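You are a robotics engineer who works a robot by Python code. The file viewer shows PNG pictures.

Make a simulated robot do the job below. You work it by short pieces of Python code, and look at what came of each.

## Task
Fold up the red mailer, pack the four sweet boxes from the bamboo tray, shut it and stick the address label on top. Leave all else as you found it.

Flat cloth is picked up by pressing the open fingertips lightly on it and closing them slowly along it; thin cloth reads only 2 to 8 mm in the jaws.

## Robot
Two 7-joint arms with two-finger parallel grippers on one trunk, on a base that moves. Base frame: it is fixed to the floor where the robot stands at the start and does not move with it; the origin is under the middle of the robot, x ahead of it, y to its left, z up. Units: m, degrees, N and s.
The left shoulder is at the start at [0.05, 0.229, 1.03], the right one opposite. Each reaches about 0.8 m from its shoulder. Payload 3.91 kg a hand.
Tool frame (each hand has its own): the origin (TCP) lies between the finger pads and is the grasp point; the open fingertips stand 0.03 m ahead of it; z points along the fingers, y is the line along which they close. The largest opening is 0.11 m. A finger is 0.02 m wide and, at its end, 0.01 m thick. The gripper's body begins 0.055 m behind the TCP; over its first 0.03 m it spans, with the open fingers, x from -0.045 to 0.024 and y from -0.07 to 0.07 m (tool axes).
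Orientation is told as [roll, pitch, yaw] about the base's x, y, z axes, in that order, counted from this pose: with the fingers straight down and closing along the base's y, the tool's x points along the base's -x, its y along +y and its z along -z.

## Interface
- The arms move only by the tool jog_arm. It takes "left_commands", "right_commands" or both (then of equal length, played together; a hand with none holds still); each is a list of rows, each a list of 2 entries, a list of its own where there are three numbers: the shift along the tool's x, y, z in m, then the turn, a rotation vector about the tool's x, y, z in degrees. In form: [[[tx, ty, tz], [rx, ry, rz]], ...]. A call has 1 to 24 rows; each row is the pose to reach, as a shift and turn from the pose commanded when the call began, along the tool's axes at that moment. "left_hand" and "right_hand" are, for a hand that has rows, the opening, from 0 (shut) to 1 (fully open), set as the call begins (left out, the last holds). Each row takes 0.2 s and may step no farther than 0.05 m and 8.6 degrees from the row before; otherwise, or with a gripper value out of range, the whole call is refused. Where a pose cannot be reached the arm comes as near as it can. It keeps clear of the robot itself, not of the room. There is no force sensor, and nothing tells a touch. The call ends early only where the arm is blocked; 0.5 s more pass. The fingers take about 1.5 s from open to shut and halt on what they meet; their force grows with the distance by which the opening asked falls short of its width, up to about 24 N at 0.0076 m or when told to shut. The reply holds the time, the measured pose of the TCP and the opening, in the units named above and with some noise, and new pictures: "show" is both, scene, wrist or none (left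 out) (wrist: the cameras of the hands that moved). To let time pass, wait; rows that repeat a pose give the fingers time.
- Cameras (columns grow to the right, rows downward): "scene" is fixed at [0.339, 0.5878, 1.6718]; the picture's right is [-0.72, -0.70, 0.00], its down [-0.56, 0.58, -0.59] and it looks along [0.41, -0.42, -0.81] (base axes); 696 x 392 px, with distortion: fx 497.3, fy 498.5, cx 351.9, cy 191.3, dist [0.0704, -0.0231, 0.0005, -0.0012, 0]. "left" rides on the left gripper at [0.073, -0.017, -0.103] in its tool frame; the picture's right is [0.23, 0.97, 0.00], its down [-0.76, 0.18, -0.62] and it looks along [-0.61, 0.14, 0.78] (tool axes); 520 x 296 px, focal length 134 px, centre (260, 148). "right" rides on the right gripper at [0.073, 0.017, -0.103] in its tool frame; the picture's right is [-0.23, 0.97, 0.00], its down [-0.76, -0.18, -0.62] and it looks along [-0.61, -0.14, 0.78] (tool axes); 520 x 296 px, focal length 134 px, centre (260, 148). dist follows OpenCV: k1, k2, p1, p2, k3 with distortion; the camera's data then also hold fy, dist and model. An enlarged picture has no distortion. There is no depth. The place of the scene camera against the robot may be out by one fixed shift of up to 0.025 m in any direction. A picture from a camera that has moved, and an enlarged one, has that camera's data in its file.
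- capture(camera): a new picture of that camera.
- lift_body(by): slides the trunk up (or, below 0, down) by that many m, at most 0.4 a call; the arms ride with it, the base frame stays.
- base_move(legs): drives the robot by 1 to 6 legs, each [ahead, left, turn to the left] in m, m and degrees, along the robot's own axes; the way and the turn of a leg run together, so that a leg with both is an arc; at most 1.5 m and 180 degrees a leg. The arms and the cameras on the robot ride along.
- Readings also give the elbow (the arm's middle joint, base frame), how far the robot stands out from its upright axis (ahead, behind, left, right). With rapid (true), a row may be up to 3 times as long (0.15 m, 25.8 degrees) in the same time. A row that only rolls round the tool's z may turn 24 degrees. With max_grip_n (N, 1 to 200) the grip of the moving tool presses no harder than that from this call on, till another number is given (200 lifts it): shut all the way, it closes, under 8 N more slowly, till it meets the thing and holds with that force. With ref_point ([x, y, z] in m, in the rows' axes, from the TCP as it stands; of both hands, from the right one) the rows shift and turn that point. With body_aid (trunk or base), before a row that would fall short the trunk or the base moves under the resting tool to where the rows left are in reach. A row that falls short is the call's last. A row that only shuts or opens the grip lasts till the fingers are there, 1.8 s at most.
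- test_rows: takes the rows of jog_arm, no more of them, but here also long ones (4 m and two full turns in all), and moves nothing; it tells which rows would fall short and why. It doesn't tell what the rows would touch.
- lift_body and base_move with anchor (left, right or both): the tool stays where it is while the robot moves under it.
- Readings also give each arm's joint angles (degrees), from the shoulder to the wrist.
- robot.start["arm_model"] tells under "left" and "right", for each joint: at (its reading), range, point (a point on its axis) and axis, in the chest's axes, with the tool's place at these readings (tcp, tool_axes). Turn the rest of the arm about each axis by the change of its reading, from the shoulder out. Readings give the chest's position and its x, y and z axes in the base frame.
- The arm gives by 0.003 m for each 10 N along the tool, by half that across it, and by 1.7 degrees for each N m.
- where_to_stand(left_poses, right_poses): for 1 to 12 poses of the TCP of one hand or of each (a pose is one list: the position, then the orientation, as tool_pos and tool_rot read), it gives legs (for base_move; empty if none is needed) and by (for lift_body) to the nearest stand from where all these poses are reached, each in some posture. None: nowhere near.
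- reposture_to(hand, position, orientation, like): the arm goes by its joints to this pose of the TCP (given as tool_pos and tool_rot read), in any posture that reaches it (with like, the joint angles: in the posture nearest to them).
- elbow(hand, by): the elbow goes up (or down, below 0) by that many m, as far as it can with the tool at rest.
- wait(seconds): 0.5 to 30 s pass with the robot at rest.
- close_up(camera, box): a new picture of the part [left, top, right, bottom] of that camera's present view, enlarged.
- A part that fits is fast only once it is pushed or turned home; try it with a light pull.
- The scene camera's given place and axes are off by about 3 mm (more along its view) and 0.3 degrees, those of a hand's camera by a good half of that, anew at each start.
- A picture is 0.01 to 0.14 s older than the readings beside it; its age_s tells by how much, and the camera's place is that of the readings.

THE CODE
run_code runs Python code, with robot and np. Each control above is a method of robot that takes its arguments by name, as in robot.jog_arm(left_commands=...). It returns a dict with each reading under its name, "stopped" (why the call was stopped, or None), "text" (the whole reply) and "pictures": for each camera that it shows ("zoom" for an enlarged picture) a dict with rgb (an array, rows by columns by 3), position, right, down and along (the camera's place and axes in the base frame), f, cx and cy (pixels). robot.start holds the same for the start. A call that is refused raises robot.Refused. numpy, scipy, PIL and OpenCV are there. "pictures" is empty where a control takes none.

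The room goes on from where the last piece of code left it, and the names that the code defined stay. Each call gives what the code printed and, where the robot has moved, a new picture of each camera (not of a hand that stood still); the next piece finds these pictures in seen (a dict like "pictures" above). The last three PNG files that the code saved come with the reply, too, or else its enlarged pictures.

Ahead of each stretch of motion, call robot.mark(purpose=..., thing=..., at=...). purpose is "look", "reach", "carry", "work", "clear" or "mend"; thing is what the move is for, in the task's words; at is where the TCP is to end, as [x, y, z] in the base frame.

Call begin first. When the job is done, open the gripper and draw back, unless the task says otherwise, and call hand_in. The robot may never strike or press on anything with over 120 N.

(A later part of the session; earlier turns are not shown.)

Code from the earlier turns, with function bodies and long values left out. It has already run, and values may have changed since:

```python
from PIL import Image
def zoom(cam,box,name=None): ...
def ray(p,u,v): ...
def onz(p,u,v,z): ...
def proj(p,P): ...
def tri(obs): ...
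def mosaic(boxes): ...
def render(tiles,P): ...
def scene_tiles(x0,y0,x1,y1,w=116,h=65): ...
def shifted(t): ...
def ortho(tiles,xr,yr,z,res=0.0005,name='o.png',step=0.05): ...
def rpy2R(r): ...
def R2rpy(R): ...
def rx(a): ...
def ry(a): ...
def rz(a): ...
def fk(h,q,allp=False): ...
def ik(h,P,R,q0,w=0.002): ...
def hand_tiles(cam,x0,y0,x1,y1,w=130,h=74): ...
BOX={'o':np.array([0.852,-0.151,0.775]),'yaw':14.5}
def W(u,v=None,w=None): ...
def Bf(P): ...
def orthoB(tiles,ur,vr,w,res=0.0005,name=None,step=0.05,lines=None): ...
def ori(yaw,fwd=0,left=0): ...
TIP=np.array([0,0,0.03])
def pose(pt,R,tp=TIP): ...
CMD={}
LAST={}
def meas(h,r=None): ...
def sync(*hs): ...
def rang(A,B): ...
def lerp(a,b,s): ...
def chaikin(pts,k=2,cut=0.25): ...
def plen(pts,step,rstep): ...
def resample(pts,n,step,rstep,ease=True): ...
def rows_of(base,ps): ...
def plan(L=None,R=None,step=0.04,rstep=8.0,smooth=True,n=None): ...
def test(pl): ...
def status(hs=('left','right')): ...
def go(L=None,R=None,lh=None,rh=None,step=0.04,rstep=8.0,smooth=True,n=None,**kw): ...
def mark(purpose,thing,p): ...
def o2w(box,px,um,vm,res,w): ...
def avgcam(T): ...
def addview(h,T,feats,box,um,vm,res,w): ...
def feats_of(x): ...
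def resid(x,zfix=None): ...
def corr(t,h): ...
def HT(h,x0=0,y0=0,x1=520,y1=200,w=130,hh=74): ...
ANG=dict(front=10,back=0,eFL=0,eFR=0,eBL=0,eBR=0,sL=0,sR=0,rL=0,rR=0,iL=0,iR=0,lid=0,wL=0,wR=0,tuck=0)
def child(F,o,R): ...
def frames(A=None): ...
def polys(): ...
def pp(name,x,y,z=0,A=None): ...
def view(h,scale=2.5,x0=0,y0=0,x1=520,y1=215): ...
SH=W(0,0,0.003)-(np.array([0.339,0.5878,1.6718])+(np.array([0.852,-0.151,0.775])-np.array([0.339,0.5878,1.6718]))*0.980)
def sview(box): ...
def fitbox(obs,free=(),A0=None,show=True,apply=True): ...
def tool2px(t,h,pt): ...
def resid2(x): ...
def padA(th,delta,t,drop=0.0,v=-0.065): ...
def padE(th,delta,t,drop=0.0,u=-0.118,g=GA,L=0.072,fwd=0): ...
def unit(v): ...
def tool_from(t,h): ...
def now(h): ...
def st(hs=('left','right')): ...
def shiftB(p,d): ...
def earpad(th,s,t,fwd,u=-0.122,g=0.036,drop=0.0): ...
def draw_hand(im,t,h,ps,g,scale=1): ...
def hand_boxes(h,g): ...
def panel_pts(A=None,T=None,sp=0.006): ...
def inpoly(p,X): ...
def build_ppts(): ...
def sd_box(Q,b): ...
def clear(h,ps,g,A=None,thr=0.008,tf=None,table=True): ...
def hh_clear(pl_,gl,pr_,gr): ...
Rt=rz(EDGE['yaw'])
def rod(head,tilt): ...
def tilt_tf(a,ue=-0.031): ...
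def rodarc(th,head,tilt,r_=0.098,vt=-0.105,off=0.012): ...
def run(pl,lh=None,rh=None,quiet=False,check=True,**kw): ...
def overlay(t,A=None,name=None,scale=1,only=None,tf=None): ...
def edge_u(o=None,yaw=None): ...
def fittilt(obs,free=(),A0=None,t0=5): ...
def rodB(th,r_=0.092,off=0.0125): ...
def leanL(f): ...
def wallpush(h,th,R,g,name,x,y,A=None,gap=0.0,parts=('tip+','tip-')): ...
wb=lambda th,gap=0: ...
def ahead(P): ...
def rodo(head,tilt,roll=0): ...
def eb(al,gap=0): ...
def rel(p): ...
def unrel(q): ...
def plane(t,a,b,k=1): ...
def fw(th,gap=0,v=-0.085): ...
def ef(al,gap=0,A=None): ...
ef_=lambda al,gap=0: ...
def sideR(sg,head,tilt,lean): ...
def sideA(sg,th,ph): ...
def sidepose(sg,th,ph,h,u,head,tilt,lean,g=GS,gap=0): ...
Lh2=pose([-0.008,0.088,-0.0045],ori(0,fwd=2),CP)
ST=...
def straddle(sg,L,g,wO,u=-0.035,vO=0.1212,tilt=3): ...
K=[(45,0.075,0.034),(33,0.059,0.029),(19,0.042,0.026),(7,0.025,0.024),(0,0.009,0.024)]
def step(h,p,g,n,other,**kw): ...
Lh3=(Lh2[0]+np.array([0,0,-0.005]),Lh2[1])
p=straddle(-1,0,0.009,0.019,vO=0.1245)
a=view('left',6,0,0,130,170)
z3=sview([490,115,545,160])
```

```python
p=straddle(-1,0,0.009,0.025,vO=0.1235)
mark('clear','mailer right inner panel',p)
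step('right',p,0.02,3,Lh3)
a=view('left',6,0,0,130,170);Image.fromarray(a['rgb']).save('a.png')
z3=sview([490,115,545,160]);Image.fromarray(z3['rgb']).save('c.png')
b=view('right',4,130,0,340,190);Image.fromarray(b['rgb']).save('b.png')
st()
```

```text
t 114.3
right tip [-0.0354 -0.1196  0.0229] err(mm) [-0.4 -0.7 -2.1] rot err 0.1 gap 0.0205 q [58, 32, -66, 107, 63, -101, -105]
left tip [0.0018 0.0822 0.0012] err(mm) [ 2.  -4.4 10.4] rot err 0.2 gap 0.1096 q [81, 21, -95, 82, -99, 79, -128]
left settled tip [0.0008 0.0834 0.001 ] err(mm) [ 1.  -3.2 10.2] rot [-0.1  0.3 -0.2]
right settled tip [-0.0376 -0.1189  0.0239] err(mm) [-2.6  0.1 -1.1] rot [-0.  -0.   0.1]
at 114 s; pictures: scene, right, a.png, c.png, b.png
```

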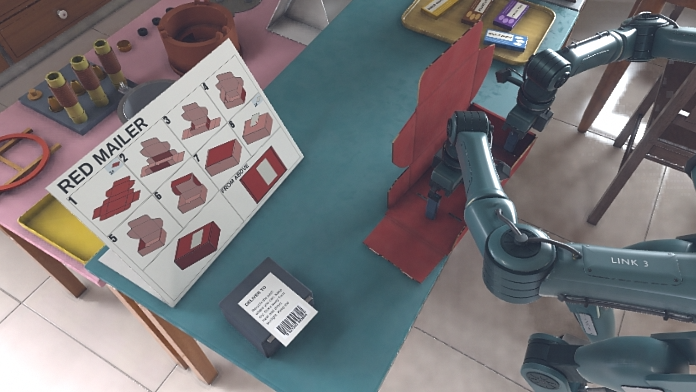

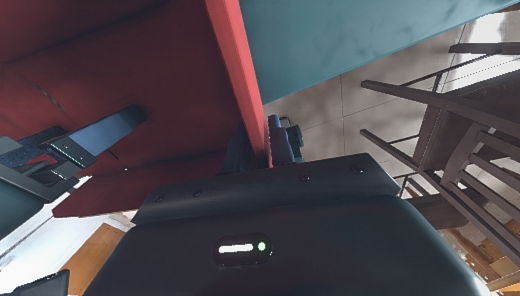

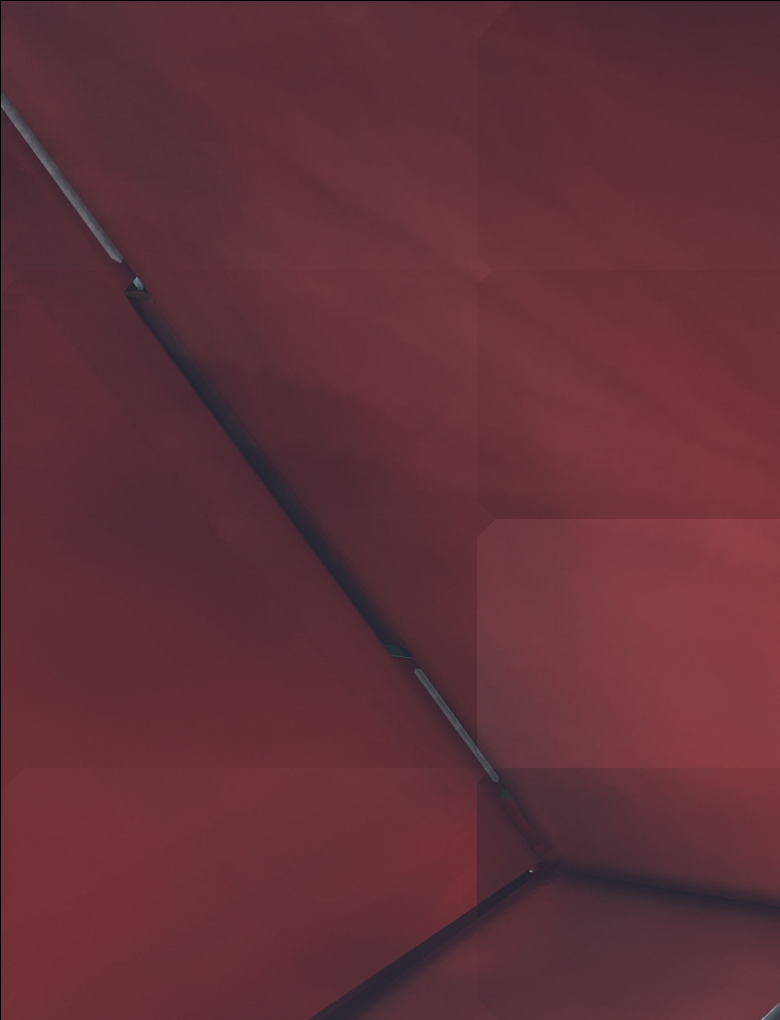

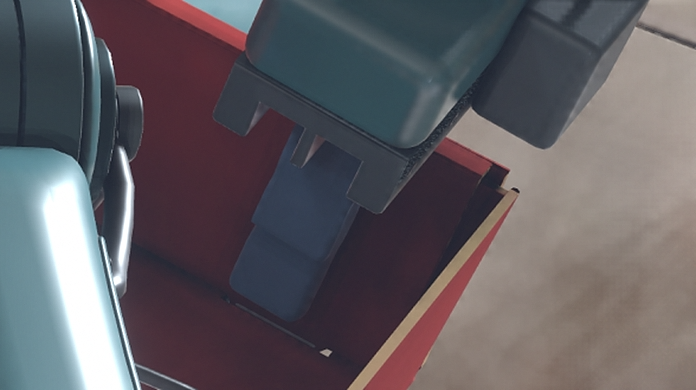

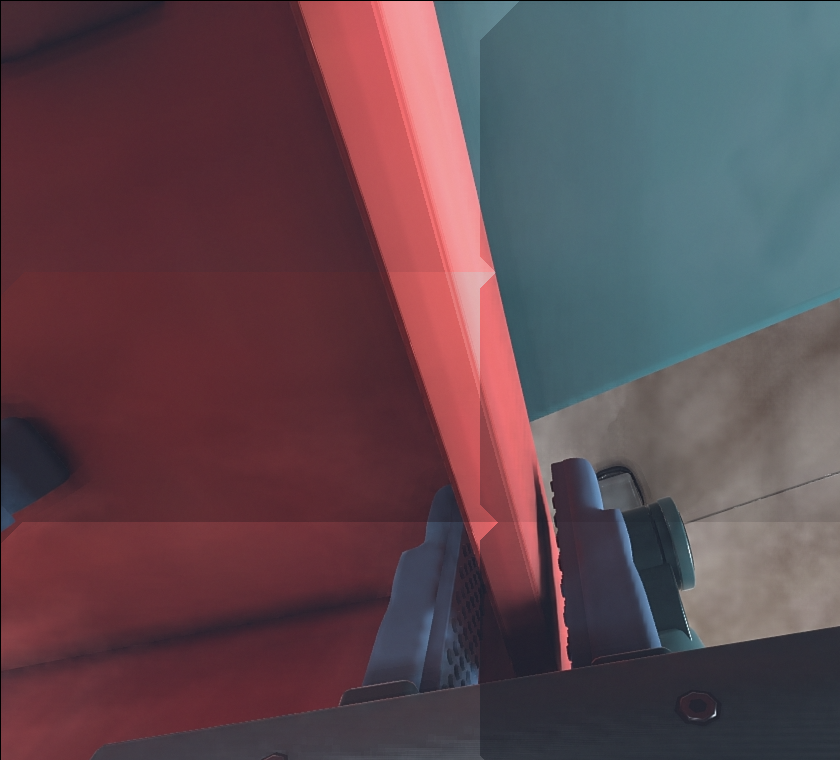

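```python
ANG.update(sR=90,rR=90,iR=90,front=89,back=86,eFR=90,eBR=90)
BOX1=dict(o=BOX['o'].copy(),yaw=BOX['yaw'])
BOX2=dict(o=BOX['o'].copy(),yaw=23.2)
S3=np.diag([1,-1,1.])
def M(p):
    P,R=rel(p); return unrel((S3@P,S3@R@S3))
def chest():
    r=LAST['r'];return np.array(r['chest position']),np.array(r['chest axes']).T
def ikw(h,p,q0):
    c,A=chest(); return ik(h,A.T@(p[0]-c),A.T@p[1],np.array(q0,float))
def ikpath(h,ps,q0,names=None,every=1):
    q=np.array(q0,float)
    for i,p in enumerate(ps):
        q,e,er=ikw(h,p,q)
        if i%every==0 or e>0.002 or er>1 or i==len(ps)-1: print(names[i] if names else i,q.round().astype(int).tolist(),'%.1f mm %.1f'%(e*1000,er))
    return q
print(ikw('left',meas('left'),LAST['r']['left_joint angles']),ikw('right',meas('right'),LAST['r']['right_joint angles']))
BOX.update(BOX2)
side=[sidepose(1,*s) for s in ST]+[straddle(1,*k) for k in K]
print('right-like branch, backwards');q=ikpath('left',side[::-1],[58,32,-66,107,63,-101,-105],every=3)
earsB=[M(eb(a)) for a in (0,30,60,90,120,140)];earsF=[M(ef(a)) for a in (0,30,60,90,120,135)]
print('front ear');q1=ikpath('left',earsF,q)
print('back ear');q2=ikpath('left',earsB,q1)
print('other branch');q=ikpath('left',side[::-1],[58,32,-66,107,-117,101,75],every=3)
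print('front ear');q1=ikpath('left',earsF,q)
print('back ear');q2=ikpath('left',earsB,q1)
BOX.update(BOX1)
```

```text
(array([  80.5447,   21.3469,  -95.4379,   81.8358,  -98.8385,   78.8799,
       -127.5933]), np.float64(1.2438669618151928e-08), np.float64(6.38190808579282e-06)) (array([  58.1698,   32.546 ,  -66.2864,  106.335 ,   62.8188, -100.9678,
       -104.9166]), np.float64(4.0576225716382523e-08), np.float64(1.1555947830688151e-05))
right-like branch, backwards
0 [59, 29, -67, 104, 62, -102, -105] 0.0 mm 0.0
3 [44, 42, -52, 112, 73, -74, -116] 0.0 mm 0.0
6 [38, 47, -45, 115, 79, -63, -121] 0.0 mm 0.0
9 [35, 53, -42, 130, 60, -63, -104] 0.0 mm 0.0
12 [2, 70, -31, 143, 7, -45, -87] 0.0 mm 0.0
15 [-28, 54, -23, 120, -89, -36, -49] 0.0 mm 0.0
17 [-24, 51, -29, 112, -100, -39, -45] 0.0 mm 0.0
front ear
0 [11, 72, -60, 135, -29, -27, -100] 0.0 mm 0.0
1 [34, 74, -75, 125, -19, -6, -105] 0.0 mm 0.0
2 [55, 69, -90, 113, -28, 12, -93] 0.0 mm 0.0
3 [60, 60, -91, 102, -30, 28, -93] 0.0 mm 0.0
4 [62, 54, -91, 96, -31, 36, -94] 0.0 mm 0.0
5 [63, 52, -92, 94, -32, 40, -94] 0.0 mm 0.0
back ear
0 [63, 39, -83, 49, -20, 75, -109] 0.0 mm 0.0
1 [60, 49, -82, 67, -19, 62, -107] 0.0 mm 0.0
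2 [56, 55, -82, 83, -18, 46, -105] 0.0 mm 0.0
3 [52, 58, -81, 97, -16, 25, -104] 0.0 mm 0.0
4 [52, 55, -82, 102, -16, 11, -103] 0.0 mm 0.0
5 [52, 53, -82, 102, -16, 5, -103] 0.0 mm 0.0
other branch
0 [59, 29, -67, 104, -118, 101, 75] 0.0 mm 0.0
3 [44, 42, -52, 112, -107, 74, 64] 0.0 mm 0.0
6 [38, 47, -45, 115, -101, 63, 59] 0.0 mm 0.0
9 [35, 53, -42, 130, -120, 63, 76] 0.0 mm 0.0
12 [-10, 57, -15, 143, -164, 48, 74] 0.0 mm 0.0
15 [-35, 22, 2, 120, -164, -5, 9] 0.0 mm 0.0
17 [-33, 22, -1, 112, -164, -14, 2] 0.0 mm 0.0
front ear
0 [-26, 45, -13, 135, -152, 27, 4] 0.0 mm 0.0
1 [-6, 61, -26, 125, -113, 18, -21] 0.0 mm 0.0
2 [4, 51, -24, 113, -85, 39, -53] 0.0 mm 0.0
3 [16, 43, -28, 102, -78, 55, -65] 0.0 mm 0.0
4 [22, 39, -32, 96, -77, 62, -69] 0.0 mm 0.0
5 [25, 37, -33, 94, -76, 66, -71] 0.0 mm 0.0
back ear
0 [44, 29, -28, 49, -66, 89, -94] 0.0 mm 0.0
1 [33, 34, -25, 67, -65, 79, -86] 0.0 mm 0.0
2 [23, 37, -22, 83, -67, 67, -79] 0.0 mm 0.0
3 [15, 37, -22, 97, -77, 50, -67] 0.0 mm 0.0
4 [14, 35, -25, 102, -89, 40, -55] 0.0 mm 0.0
5 [15, 33, -27, 102, -96, 37, -49] 0.0 mm 0.0
at 114 s; pictures: none, as the robot has not moved
```

```python
BOX.update(BOX1)
Lup=shiftB(Lh2,[-0.005,0.012,0.11])
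Rg=rel(CMD['right'])
BOX.update(BOX2)
Rturn=unrel(Rg)
eB0=M(eb(0,0.012))
Lwait=shiftB(eB0,[0.0,0.085,0.045])
GH=0.08
Rhold=lambda w,u=-0.022,v=-0.05: pose([u,v,w],sideR(-1,-90,2,0))
print('wait',Bf(Lwait[0]),'eB0',Bf(eB0[0]),clear('left',eB0,0),clear('left',Lwait,0),clear('right',Rhold(0.002),GH))
Lmid=lerp(Lup,Lwait,0.5);Lmid=(Lmid[0]+[0,0,0.03],Lmid[1])
BOX.update(BOX1)
pL=plan(L=[Lup,Lmid,Lwait],step=0.045,rstep=8.4)['left'];n=len(pL);print(n)
k0=4;k1=10
def turn(s):
    s=np.clip(s,0,1);s=s*s*(3-2*s);return BOX1['yaw']+(BOX2['yaw']-BOX1['yaw'])*s
pR=[]
for i in range(n):
    BOX['yaw']=turn((i+1-k0)/(k1-k0));pR.append(unrel(Rg))
    print(i,round(BOX['yaw'],1),Bf(pL[i][0]+pL[i][1]@TIP).round(3),clear('left',pL[i],max(0,0.11-0.0146*i),thr=0.012),hh_clear(pL[i],0.11,pR[i],0.01))
BOX.update(BOX1)
test({'left':pL,'right':pR})
ikpath('left',pL,LAST['r']['left_joint angles'],every=3)
```

```text
wait [0.1077 0.2817 0.0955] eB0 [0.1077 0.1967 0.0505] [] [] [('base', 'tip+', -0.8), ('base', 'tip-', -0.8), ('eFR', 'carr+', 6.0), ('lid', 'cam', 7.9), ('sR', 'body', 3.2), ('rR', 'carr+', 3.2), ('rR', 'body', 3.1), ('iR', 'fing+', 7.2), ('iR', 'carr+', 3.2), ('iR', 'body', 3.1), ('table', 'tip+', 1.7), ('table', 'tip-', 1.7)]
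17
0 4.4 [-0.001  0.089  0.017] [] (0.0648, 'carr-', 'body')
1 4.4 [-0.003  0.095  0.062] [] (0.0702, 'carr-', 'body')
2 4.4 [-0.005  0.108  0.093] [] (0.0877, 'fing-', 'body')
3 4.4 [-0.006  0.12   0.105] [] (0.1035, 'fing-', 'body')
4 5.8 [-0.003  0.132  0.111] [] (0.1202, 'tip-', 'body')
5 9.3 [0.006 0.144 0.113] [('wL', 'knob', 7.5)] (0.136, 'tip-', 'body')
6 13.8 [0.02  0.154 0.115] [('wL', 'body', -4.3), ('wL', 'knob', -5.7)] (0.1526, 'tip-', 'body')
7 18.3 [0.036 0.163 0.116] [('wL', 'carr-', 3.4), ('wL', 'body', -10.2), ('wL', 'knob', 9.5)] (0.17, 'tip-', 'body')
8 21.8 [0.05  0.171 0.116] [('wL', 'fing-', 4.4), ('wL', 'carr-', 9.2), ('wL', 'body', 0.1)] (0.1881, 'tip-', 'body')
9 23.2 [0.06  0.18  0.115] [('wL', 'fing-', 8.8)] (0.2072, 'tip-', 'body')
10 23.2 [0.065 0.191 0.112] [] (0.2273, 'tip-', 'body')
11 23.2 [0.072 0.202 0.109] [] (0.248, 'tip-', 'body')
12 23.2 [0.078 0.213 0.105] [] (0.2688, 'tip-', 'body')
13 23.2 [0.085 0.224 0.1  ] [] (0.2889, 'tip-', 'body')
14 23.2 [0.092 0.236 0.095] [] (0.3024, 'tip+', 'body')
15 23.2 [0.1   0.248 0.09 ] [] (0.3102, 'tip+', 'body')
16 23.2 [0.104 0.253 0.088] [] (0.3135, 'tip+', 'body')
17 rows: every row is in reach
0 [82, 23, -95, 84, -98, 80, -127] 0.0 mm 0.0
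3 [87, 30, -87, 82, -83, 89, -126] 0.0 mm 0.0
6 [83, 35, -81, 72, -69, 91, -123] 0.0 mm 0.0
9 [77, 39, -77, 62, -57, 92, -118] 0.0 mm 0.0
12 [70, 42, -73, 51, -44, 92, -113] 0.0 mm 0.0
15 [63, 43, -68, 42, -32, 90, -105] 0.0 mm 0.0
16 [62, 43, -68, 41, -31, 90, -104] 0.0 mm 0.0
at 114 s; pictures: scene
```

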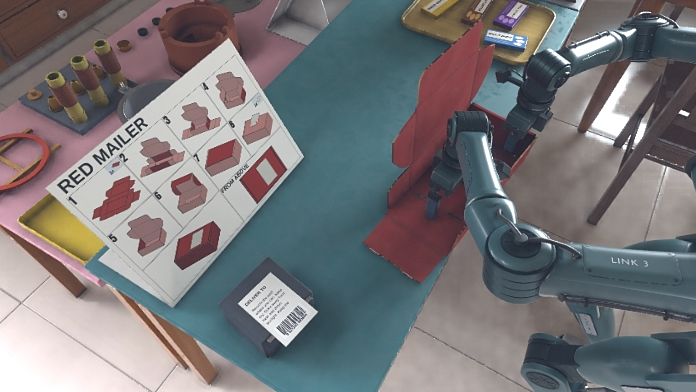

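```python
zl=sview([205,245,335,365]);Image.fromarray(zl['rgb']).save('a.png');print(zl['rgb'].shape)
```

```text
(390, 696, 3)
at 114 s; pictures: a.png
```

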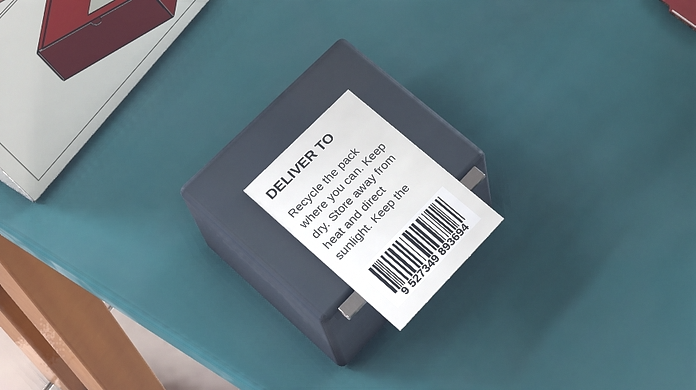

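```python
print(SH)
LP=[(349,90),(243,190),(401,330),(504,216)]
for z_ in (0.845,0.854,0.865):
    C=np.array([onz(zl,*p,z_) for p in LP]);print(z_,C[:,:2].round(4).tolist(),np.linalg.norm(C-np.roll(C,1,0),axis=1).round(4))
print('disp bottom near-left',onz(zl,343,367,0.7816),'top',[onz(zl,*p,0.85).round(3) for p in [(343,38),(180,187),(325,325),(483,152)]])
LAB=np.array([onz(zl,*p,0.854) for p in LP])
DISP=np.array([onz(zl,*p,0.85) for p in [(343,38),(180,187),(325,325),(483,152)]])
def quadpts(Q,n=7): return np.array([Q[0]*(1-a)*(1-b)+Q[1]*a*(1-b)+Q[2]*a*b+Q[3]*(1-a)*b for a in np.linspace(0,1,n) for b in np.linspace(0,1,n)])
OBS=np.r_[quadpts(LAB),quadpts(DISP),quadpts(DISP)-[0,0,0.035]]
def seg_d(X,a,b):
    t=np.clip((X-a)@(b-a)/((b-a)@(b-a)),0,1);return np.linalg.norm(X-a-t[:,None]*(b-a),axis=1).min()
def lab_clear(p,g=0,el=None):
    Q=(OBS-p[0])@p[1];d=min((sd_box(Q,b).min(),n) for n,b in hand_boxes('left',g).items())
    wr=p[0]-p[1][:,2]*0.19
    return round(float(d[0]),3),d[1],'wrist axis %.3f'%seg_d(OBS,wr,p[0]-p[1][:,2]*0.25)
for dv in (0,-0.04):
    BOX.update(o=BOX1['o']+Rt@np.array([0,dv,0]),yaw=23.2)
    print('dv',dv,[lab_clear(M(eb(a,0.012))) for a in (0,30,60,100)],lab_clear(shiftB(M(eb(0,0.012)),[0,0.05,0.04])))
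    side=[sidepose(1,*s) for s in ST]+[straddle(1,*k) for k in K]
    q=ikpath('left',side[::-1],[58,32,-66,107,63,-101,-105],every=2)
    q2=ikpath('left',[M(eb(0,0.012))],[63,39,-83,49,-20,75,-109])
BOX.update(BOX1)
```

```text
[-0.0036 -0.0001 -0.0083]
0.845 [[0.7301, 0.3925], [0.7255, 0.4703], [0.6083, 0.4617], [0.6149, 0.3835]] [0.1155 0.078  0.1175 0.0786]
0.854 [[0.7257, 0.3947], [0.7212, 0.4716], [0.6053, 0.4631], [0.6119, 0.3857]] [0.1142 0.0771 0.1162 0.0777]
0.865 [[0.7204, 0.3973], [0.7159, 0.4732], [0.6016, 0.4648], [0.6081, 0.3884]] [0.1127 0.0761 0.1147 0.0766]
disp bottom near-left [0.6367 0.4871 0.7816] top [array([0.755, 0.375, 0.85 ]), array([0.748, 0.493, 0.85 ]), array([0.636, 0.487, 0.85 ]), array([0.648, 0.368, 0.85 ])]
dv 0 [(0.012, 'wrist', 'wrist axis 0.051'), (0.037, 'wrist', 'wrist axis 0.091'), (0.097, 'wrist', 'wrist axis 0.148'), (0.19, 'wrist', 'wrist axis 0.238')] (0.025, 'wrist', 'wrist axis 0.077')
0 [59, 29, -67, 104, 62, -102, -105] 0.0 mm 0.0
2 [51, 37, -58, 109, 67, -86, -110] 0.0 mm 0.0
4 [38, 46, -45, 112, 81, -64, -124] 0.0 mm 0.0
6 [38, 47, -45, 115, 79, -63, -121] 0.0 mm 0.0
8 [37, 50, -43, 123, 69, -63, -111] 0.0 mm 0.0
10 [29, 59, -40, 136, 49, -59, -100] 0.0 mm 0.0
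12 [2, 70, -31, 143, 7, -45, -87] 0.0 mm 0.0
14 [-31, 56, -15, 131, -57, -30, -69] 0.0 mm 0.0
16 [-25, 52, -26, 115, -96, -38, -47] 0.0 mm 0.0
17 [-24, 51, -29, 112, -100, -39, -45] 0.0 mm 0.0
0 [64, 36, -83, 42, -20, 78, -109] 0.0 mm 0.0
dv -0.04 [(0.032, 'wrist', 'wrist axis 0.070'), (0.063, 'wrist', 'wrist axis 0.104'), (0.116, 'wrist', 'wrist axis 0.163'), (0.21, 'wrist', 'wrist axis 0.258')] (0.035, 'wrist', 'wrist axis 0.087')
0 [60, 22, -68, 101, 61, -102, -102] 0.0 mm 0.0
2 [53, 30, -60, 107, 64, -87, -106] 0.0 mm 0.0
4 [39, 39, -48, 112, 75, -65, -118] 0.0 mm 0.0
6 [39, 40, -47, 115, 73, -65, -115] 0.0 mm 0.0
8 [39, 43, -46, 123, 63, -66, -105] 0.0 mm 0.0
10 [33, 50, -45, 136, 42, -67, -96] 0.0 mm 0.0
12 [12, 61, -42, 144, 4, -55, -90] 0.0 mm 0.0
14 [-11, 62, -41, 132, -57, -46, -68] 0.0 mm 0.0
16 [-11, 55, -47, 116, -86, -49, -57] 0.0 mm 0.0
17 [-11, 54, -48, 113, -89, -49, -55] 0.0 mm 0.0
0 [63, 35, -83, 48, -20, 72, -107] 0.0 mm 0.0
at 114 s; pictures: none, as the robot has not moved
```

```python
BOX2=dict(o=BOX1['o']+Rt@np.array([0.004,-0.05,0]),yaw=23.2)
def ebR(al,gap=0):
    R_=rod(np.interp(al,[0,50,100,144],[8,0,-18,-25]),np.interp(al,[0,144],[69,73]))
    return wallpush('right',al,R_,0,'eBR',0.054,0.036,gap=gap,A=dict(back=88))
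ebL=lambda al,gap=0: M(ebR(al,gap))
BOX.update(BOX2)
eB0=ebL(0,0.016);Lwait=shiftB(eB0,[0.0,0.055,0.03])
print(lab_clear(eB0),lab_clear(Lwait))
BOX.update(BOX1)
Lup=shiftB(Lh2,[-0.008,0.02,0.10])
Lmid=lerp(Lup,Lwait,0.45);Lmid=(Lmid[0]+rz(20)@np.array([-0.03,0.04,0.025]),Lmid[1])
pL=plan(L=[Lup,Lmid,Lwait],step=0.045,rstep=8.4)['left'];n=len(pL);print(n)
k0=3;k1=11
def turn(s):
    s=np.clip(s,0,1);s=s*s*(3-2*s);return dict(o=BOX1['o']+(BOX2['o']-BOX1['o'])*s,yaw=BOX1['yaw']+(BOX2['yaw']-BOX1['yaw'])*s)
pR=[]
for i in range(n):
    BOX.update(turn((i+1-k0)/(k1-k0)));pR.append(unrel(Rg))
    print(i,round(BOX['yaw'],1),Bf(pL[i][0]+pL[i][1]@TIP).round(3),clear('left',pL[i],max(0,0.11-0.0146*i),thr=0.015),lab_clear(pL[i]))
BOX.update(BOX1)
test({'left':pL,'right':pR});
```

```text
(0.046, 'wrist', 'wrist axis 0.094') (0.045, 'wrist', 'wrist axis 0.096')
17
0 4.4 [-0.002  0.092  0.016] [('base', 'tip-', 13.6), ('sL', 'tip+', 13.6)] (0.292, 'body', 'wrist axis 0.401')
1 4.4 [-0.006  0.101  0.058] [] (0.29, 'body', 'wrist axis 0.411')
2 4.4 [-0.012  0.115  0.086] [] (0.278, 'body', 'wrist axis 0.402')
3 5.2 [-0.016  0.129  0.095] [] (0.263, 'body', 'wrist axis 0.382')
4 7.4 [-0.016  0.147  0.098] [] (0.248, 'body', 'wrist axis 0.360')
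5 10.4 [-0.012  0.166  0.1  ] [] (0.235, 'body', 'wrist axis 0.335')
6 13.8 [-0.002  0.184  0.099] [] (0.224, 'body', 'wrist axis 0.311')
7 17.3 [0.011 0.2   0.099] [('wL', 'body', 4.8)] (0.21, 'wrist', 'wrist axis 0.286')
8 20.3 [0.026 0.212 0.097] [] (0.191, 'wrist', 'wrist axis 0.262')
9 22.4 [0.04  0.22  0.094] [] (0.174, 'wrist', 'wrist axis 0.237')
10 23.2 [0.051 0.223 0.091] [] (0.157, 'wrist', 'wrist axis 0.213')
11 23.2 [0.06  0.225 0.087] [] (0.14, 'wrist', 'wrist axis 0.190')
12 23.2 [0.069 0.224 0.083] [] (0.121, 'wrist', 'wrist axis 0.167')
13 23.2 [0.08  0.224 0.078] [] (0.102, 'wrist', 'wrist axis 0.146')
14 23.2 [0.09  0.224 0.073] [] (0.078, 'wrist', 'wrist axis 0.126')
15 23.2 [0.101 0.225 0.069] [] (0.054, 'wrist', 'wrist axis 0.105')
16 23.2 [0.106 0.225 0.067] [] (0.045, 'wrist', 'wrist axis 0.096')
17 rows: every row is in reach
at 114 s; pictures: scene
```

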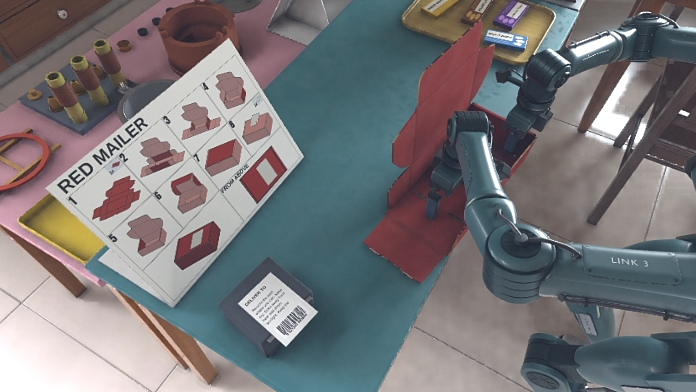

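```python
k0=4.5;k1=14
pR=[];bad=False
for i in range(n):
    BOX.update(turn((i+1-k0)/(k1-k0)));pR.append(unrel(Rg))
    c=[x for x in clear('left',pL[i],0.11,thr=0.012)]
    if c: print(i,c)
    if i>1 and any(x[2]<6 for x in c): bad=True
BOX.update(BOX1)
if not bad:
    mark('carry','mailer (turn it at the table edge)',pR[-1])
    run({'left':pL,'right':pR},rh=0.0,max_grip_n=20)
    BOX.update(o=BOX2['o'].copy(),yaw=BOX2['yaw'])
    st()
    a=view('right');overlay(a,None,'a.png');b=view('left');overlay(b,None,'b.png')
```

```text
8 [('wL', 'carr-', 9.6)]
9 [('wL', 'fing-', 8.2)]
10 [('wL', 'tip-', 10.1), ('wL', 'fing-', 5.9)]
at 114 s; pictures: none, as the robot has not moved
```

```python
Lmid2=(Lmid[0]+rz(20)@np.array([0.0,0.022,0.0]),Lmid[1])
pL=plan(L=[Lup,Lmid2,Lwait],step=0.045,rstep=8.4)['left'];n=len(pL)
pR=[];bad=False
for i in range(n):
    BOX.update(turn((i+1-k0)/(k1-k0)));pR.append(unrel(Rg))
    c=[x for x in clear('left',pL[i],0.11,thr=0.012)]
    if c: print(i,c)
    if i>1 and any(x[2]<8 for x in c): bad=True
BOX.update(BOX1)
if not bad:
    mark('carry','mailer (turn it at the table edge)',pR[-1])
    run({'left':pL,'right':pR},rh=0.0,max_grip_n=20)
    BOX.update(o=BOX2['o'].copy(),yaw=BOX2['yaw'])
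    st()
    a=view('right');overlay(a,None,'a.png');b=view('left');overlay(b,None,'b.png')
```

```text
t 118.8
left tip [0.0404 0.1983 0.0668] err(mm) [ 0.7 -0.1  0.4] rot err 0.6 gap 0.1099 q [62, 41, -72, 53, -35, 75, -98]
right tip [ 0.0168 -0.1702  0.0248] err(mm) [-0.3  2.4 -0.2] rot err 0.3 gap 0.0091 q [61, 39, -66, 100, 67, -96, -135]
left settled tip [0.1042 0.2249 0.0638] err(mm) [-1.5 -0.2 -2.6] rot [ 0.3  0.4 -0.1]
right settled tip [-0.0363 -0.1167  0.0247] err(mm) [-1.2  2.3 -0.3] rot [-0.   0.2  0.1]
at 119 s; pictures: scene, right, left, a.png, b.png
```

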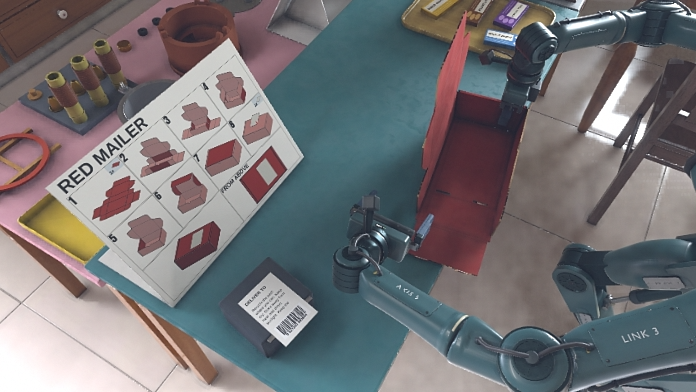

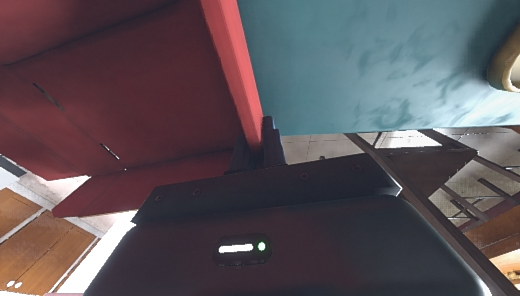

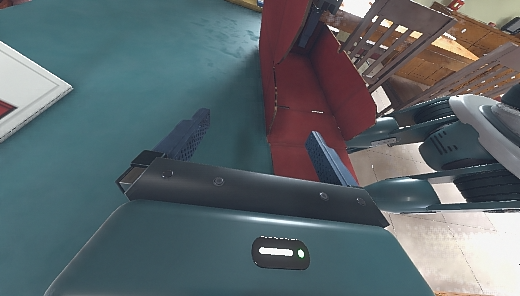

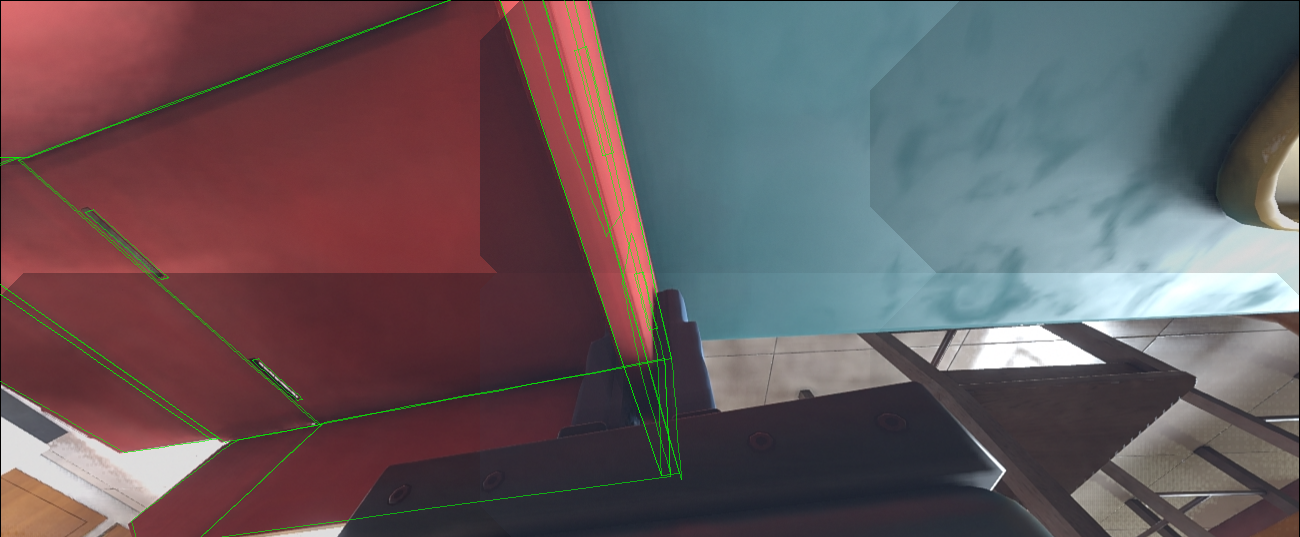

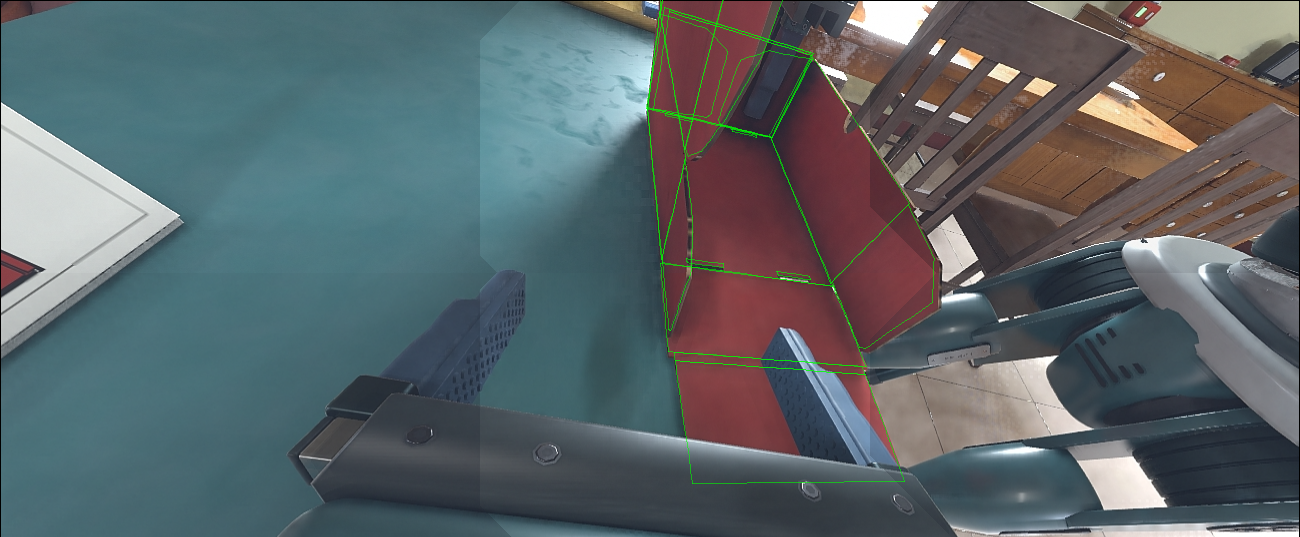

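```python
GH=0.075
Rhold=lambda w,u=-0.024,v=-0.047: pose([u,v,w],sideR(-1,-90,2,0))
Rh=Rhold(-0.005)
wpR=[Rhold(0.105,-0.033,-0.116),Rhold(0.108,-0.026,-0.047),Rhold(0.02),Rh]
pR=plan(R=wpR,step=0.03)['right'];n=len(pR)
pL=plan(L=[eB0],n=n)['left']
for i in range(n):
    c=[x for x in clear('right',pR[i],GH,thr=0.005) if x[0] not in('base','table')]
    print(i,Bf(pR[i][0]+pR[i][1]@TIP).round(3),c,clear('left',pL[i],max(0,0.11-0.0146*(i-1)),thr=0.006))
```

```text
0 [-0.035 -0.118  0.043] [] []
1 [-0.034 -0.117  0.072] [] []
2 [-0.032 -0.106  0.098] [] []
3 [-0.029 -0.079  0.107] [] []
4 [-0.026 -0.054  0.095] [] []
5 [-0.025 -0.047  0.067] [] [('eBL', 'tip+', -0.6)]
6 [-0.024 -0.047  0.037] [] [('eBL', 'tip+', -3.2)]
7 [-0.024 -0.047  0.008] [] [('eBL', 'tip+', 3.5), ('eBL', 'fing+', 0.8)]
8 [-0.024 -0.047 -0.005] [('front', 'knob', 4.4), ('eFR', 'body', 1.5), ('sR', 'body', 2.0), ('rR', 'body', -3.8), ('iR', 'body', -3.8)] []
at 119 s; pictures: none, as the robot has not moved
```

```python
pR=[CMD['right']]+pR;n=len(pR)
Lw2=shiftB(Lwait,[0.002,-0.02,-0.012])
pL=[CMD['left']]*(n-3)+plan(L=[Lw2],n=3)['left']
mark('reach','mailer floor (hold it down)',Rh)
run({'left':pL,'right':pR},lh=0.0,rh=GH,max_grip_n=200)
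st()
a=view('right');overlay(a,None,'a.png');b=view('left',4,200,20,420,170);overlay(b,None,'b.png')
```

```text
t 122.7
left tip [0.1069 0.2044 0.0542] err(mm) [-0.7 -0.7 -0.2] rot err 0.6 gap 0.0002 q [61, 38, -72, 52, -36, 74, -98]
right tip [-0.0256 -0.0466  0.0015] err(mm) [-1.7  0.4  6.5] rot err 0.2 gap 0.0745 q [65, 29, -76, 94, 67, -91, -128]
left settled tip [0.1059 0.2048 0.0544] err(mm) [-1.8 -0.3  0.1] rot [ 0.4  0.3 -0.1]
right settled tip [-0.027  -0.0447  0.0024] err(mm) [-3.1  2.2  7.4] rot [ 0.  -0.2  0.2]
at 123 s; pictures: scene, right, left, a.png, b.png
```

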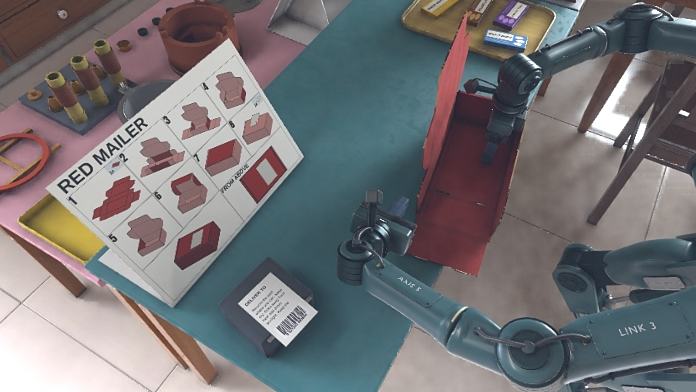

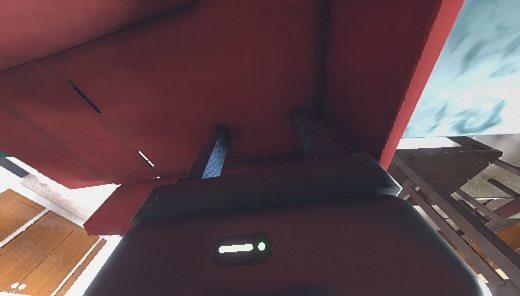

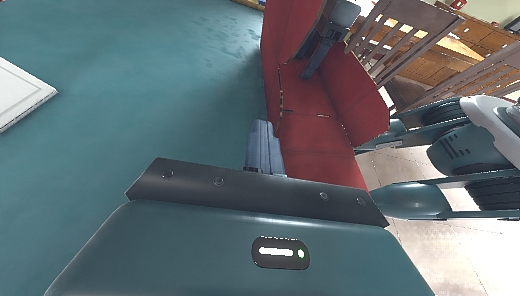

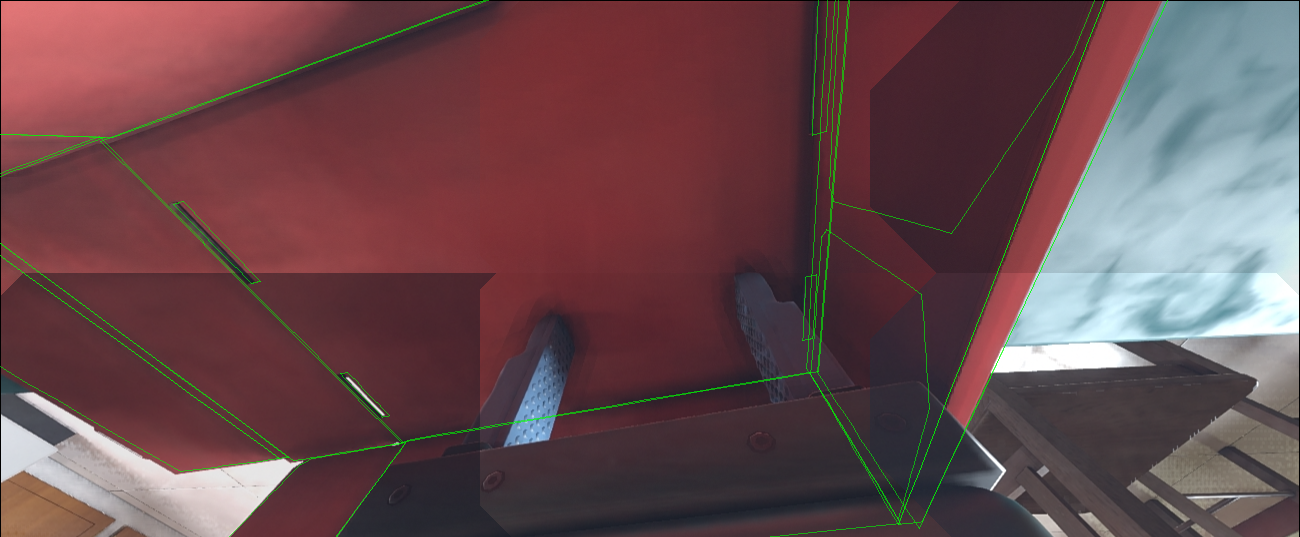

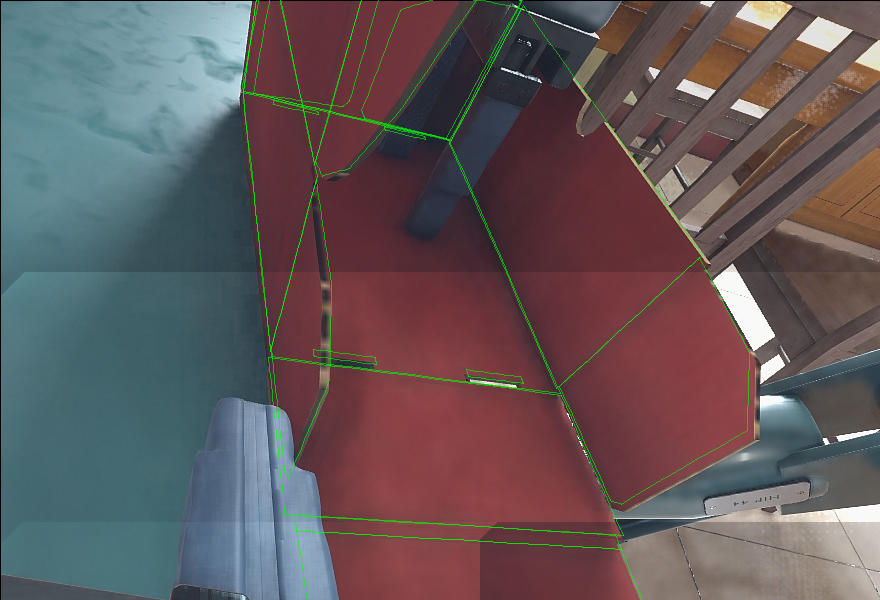

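```python
BOX['o']=W(0,0.0015,0);ANG['back']=87
rise=lambda al: np.interp(al,[55,105],[0,0.005])
ebL2=lambda al,gap=0: shiftB(ebL(al,gap),[0,0,rise(al)-0.004])
als=[0,12,24,36,48,60,72,84,96,108,118,127,135]
P1=[ebL(0,0.012),ebL2(0,0.003)]+[ebL2(a) for a in als[1:]]
for a_,p in zip([0]+als,P1):
    print(a_,Bf(p[0]+p[1]@TIP).round(3),clear('left',p,0,dict(eBL=a_,back=88),thr=0.008),hh_clear(p,0,CMD['right'],GH)[0],lab_clear(p)[0])
def efR(al,gap=0):
    R_=rod(np.interp(al,[0,45,90,135],[-45,-25,-5,8]),66)
    return wallpush('right',al,R_,0,'eFR',np.interp(al,[0,90,135],[0.058,0.056,0.051]),-0.026,A=dict(front=89.5),gap=gap)
efL=lambda al,gap=0: shiftB(M(efR(al,gap)),[0,0,rise(al)])
for a_ in [0,20,45,70,90,110,125,135]:
    p=efL(a_);print('F',a_,Bf(p[0]+p[1]@TIP).round(3),clear('left',p,0,dict(eFL=a_,eBL=87),thr=0.008),hh_clear(p,0,CMD['right'],GH)[0])
```

```text
0 [0.102 0.17  0.037] [] 0.1776 0.046
0 [0.093 0.17  0.033] [('eBL', 'tip+', 3.5), ('eBL', 'fing+', 0.4)] 0.1737 0.049
12 [0.078 0.171 0.033] [('eBL', 'tip+', 0.6), ('eBL', 'fing+', 0.5)] 0.168 0.061
24 [0.067 0.17  0.034] [('eBL', 'tip+', 0.7), ('eBL', 'fing+', 3.4)] 0.162 0.077
36 [0.055 0.166 0.034] [('eBL', 'tip+', 1.4), ('eBL', 'fing+', 6.5)] 0.1543 0.091
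48 [0.045 0.16  0.035] [('eBL', 'tip+', 0.6), ('eBL', 'tip-', 7.0)] 0.145 0.108
60 [0.036 0.151 0.035] [('eBL', 'tip+', 0.3), ('eBL', 'tip-', 6.0)] 0.134 0.133
72 [0.029 0.141 0.037] [('eBL', 'tip+', 0.9), ('eBL', 'tip-', 4.9)] 0.1218 0.16
84 [0.025 0.129 0.038] [('eBL', 'tip+', 1.4), ('eBL', 'tip-', 3.9)] 0.109 0.187
96 [0.024 0.116 0.039] [('eFL', 'body', 5.7), ('eBL', 'tip+', 1.3), ('eBL', 'tip-', 2.4)] 0.0961 0.212
108 [0.025 0.103 0.04 ] [('eFL', 'body', -1.6), ('eFL', 'body2', 6.5), ('eBL', 'tip+', 0.3), ('eBL', 'tip-', 0.4)] 0.0841 0.229
118 [0.028 0.095 0.04 ] [('eFL', 'body', -1.0), ('eFL', 'body2', 2.7), ('eBL', 'tip+', 1.3), ('eBL', 'tip-', 0.0)] 0.0775 0.238
127 [0.031 0.088 0.04 ] [('eFL', 'body', 0.3), ('eFL', 'body2', 0.0), ('eBL', 'tip+', 2.6), ('eBL', 'tip-', 0.1)] 0.0728 0.245
135 [0.035 0.083 0.04 ] [('eFL', 'body', 0.9), ('eFL', 'body2', -1.8), ('eBL', 'tip+', 3.7), ('eBL', 'tip-', 0.5)] 0.0697 0.251
F 0 [-0.088  0.174  0.027] [('eFL', 'tip+', 7.0), ('eFL', 'tip-', 1.5)] 0.1544
F 20 [-0.067  0.174  0.028] [('eFL', 'tip+', 5.6), ('eFL', 'tip-', 0.8)] 0.1505
F 45 [-0.043  0.162  0.028] [('eFL', 'tip+', 3.8), ('eFL', 'tip-', 0.9)] 0.1393
F 70 [-0.026  0.141  0.029] [('eFL', 'tip+', 1.2), ('eFL', 'tip-', 0.4)] 0.1204
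F 90 [-0.021  0.122  0.031] [('eFL', 'tip+', 0.7), ('eFL', 'tip-', 1.4)] 0.1032
F 110 [-0.024  0.105  0.033] [('eFL', 'tip+', 1.3), ('eFL', 'tip-', 4.0)] 0.0882
F 125 [-0.029  0.094  0.033] [('eFL', 'tip+', 1.2), ('eFL', 'tip-', 5.6)] 0.0775
F 135 [-0.034  0.087  0.033] [('eFL', 'tip+', 1.2), ('eFL', 'tip-', 6.7)] 0.0712
at 123 s; pictures: none, as the robot has not moved
```

```python
def ebR(al,gap=0):
    R_=rod(np.interp(al,[0,50,100,144],[3,-2,-11,-14]),np.interp(al,[0,144],[69,70]))
    return wallpush('right',al,R_,0,'eBR',np.interp(al,[0,30,144],[0.058,0.055,0.054]),0.036,gap=gap,A=dict(back=88))
P1=[ebL(0,0.012),ebL2(0,0.003)]+[ebL2(a) for a in als[1:]]
for a_,p in zip([0]+als,P1):
    print(a_,Bf(p[0]+p[1]@TIP).round(3),clear('left',p,0,dict(eBL=a_,back=88),thr=0.01),lab_clear(p)[0])
# way round to the front ear
Pb=[ebL2(110),ebL2(85,0.004)]
tp=lambda pt,R: pose(pt,R)
eF0=efL(0,0.012)
Rmid=lerp(Pb[-1],eF0,0.5)[1]
way=[pose([0.005,0.185,0.045],lerp(Pb[-1],eF0,0.2)[1]),pose([-0.06,0.215,0.04],lerp(Pb[-1],eF0,0.65)[1]),pose([-0.11,0.205,0.032],eF0[1]),eF0]
sv=CMD['left'];CMD['left']=P1[-1]
P2=plan(L=Pb+way,step=0.035)['left'];CMD['left']=sv
for p in P2: print(Bf(p[0]+p[1]@TIP).round(3),clear('left',p,0,dict(eBL=88),thr=0.01))
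```

```text
0 [0.102 0.174 0.037] [('eBL', 'fing+', 7.6)] 0.052
0 [0.093 0.174 0.033] [('eBL', 'tip+', 3.3), ('eBL', 'fing+', -1.1)] 0.058
12 [0.078 0.174 0.033] [('eBL', 'tip+', 0.7), ('eBL', 'fing+', 0.1), ('eBL', 'tip-', 10.0)] 0.073
24 [0.066 0.172 0.034] [('eBL', 'tip+', 1.2), ('eBL', 'fing+', 2.7), ('eBL', 'tip-', 9.5)] 0.085
36 [0.055 0.167 0.034] [('eBL', 'tip+', 1.2), ('eBL', 'fing+', 5.9), ('eBL', 'tip-', 8.5)] 0.099
48 [0.044 0.161 0.035] [('eBL', 'tip+', 0.5), ('eBL', 'fing+', 8.8), ('eBL', 'tip-', 7.4)] 0.115
60 [0.036 0.152 0.035] [('eBL', 'tip+', 0.7), ('eBL', 'tip-', 5.9)] 0.135
72 [0.029 0.141 0.037] [('eBL', 'tip+', 1.1), ('eBL', 'tip-', 4.4)] 0.154
84 [0.025 0.129 0.038] [('eBL', 'tip+', 1.0), ('eBL', 'tip-', 3.1)] 0.172
96 [0.023 0.115 0.039] [('eBL', 'tip+', 1.1), ('eBL', 'tip-', 1.4)] 0.189
108 [0.025 0.104 0.04 ] [('eBL', 'tip+', 1.2), ('eBL', 'tip-', 0.1)] 0.199
118 [0.027 0.097 0.04 ] [('eBL', 'tip+', 2.8), ('eBL', 'tip-', 0.4)] 0.205
127 [0.03 0.09 0.04] [('eBL', 'tip+', 4.2), ('eBL', 'tip-', 1.0)] 0.209
135 [0.034 0.084 0.04 ] [('eBL', 'tip+', 5.4), ('eBL', 'tip-', 1.1)] 0.212
[0.026 0.102 0.04 ] [('eBL', 'tip+', -2.5), ('eBL', 'fing+', -4.1), ('eBL', 'tip-', -4.8), ('eBL', 'fing-', -2.2)]
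[0.022 0.134 0.039] [('eBL', 'tip+', 9.9)]
[0.013 0.164 0.042] []
[-0.007  0.188  0.044] []
[-0.034  0.203  0.042] []
[-0.062  0.211  0.039] []
[-0.091  0.209  0.035] []
[-0.104  0.188  0.029] []
[-0.1    0.174  0.027] []
at 123 s; pictures: none, as the robot has not moved
```

```python
mark('work','mailer back left ear',P1[-1])
ps=[ebL(0,0.014)]+[ebL2(0,0.004)]+[ebL2(a) for a in [14,30,46,62,78,94,108,120,129,135]]
run({'left':ps,'right':[Rh]*len(ps)})
st()
a=view('right');overlay(a,dict(eBL=135),'a.png',only=['base','eBL','eFL']);b=view('left');overlay(b,dict(eBL=135),'b.png',only=['base','eBL','eFL'])
```

```text
t 125.3
left tip [0.034  0.0835 0.0383] err(mm) [ 0.5 -0.6 -1.5] rot err 0.4 gap 0.0002 q [57, 46, -84, 96, -46, 16, -74]
right tip [-0.0256 -0.048   0.0015] err(mm) [-1.7  0.5  6.5] rot err 0.2 gap 0.0745 q [66, 30, -77, 94, 68, -91, -127]
left settled tip [0.0326 0.0849 0.0383] err(mm) [-0.8  0.8 -1.6] rot [ 0.2  0.  -0.2]
right settled tip [-0.027  -0.0462  0.0024] err(mm) [-3.   2.3  7.4] rot [ 0.  -0.1  0.2]
at 125 s; pictures: scene, left, a.png, b.png
```

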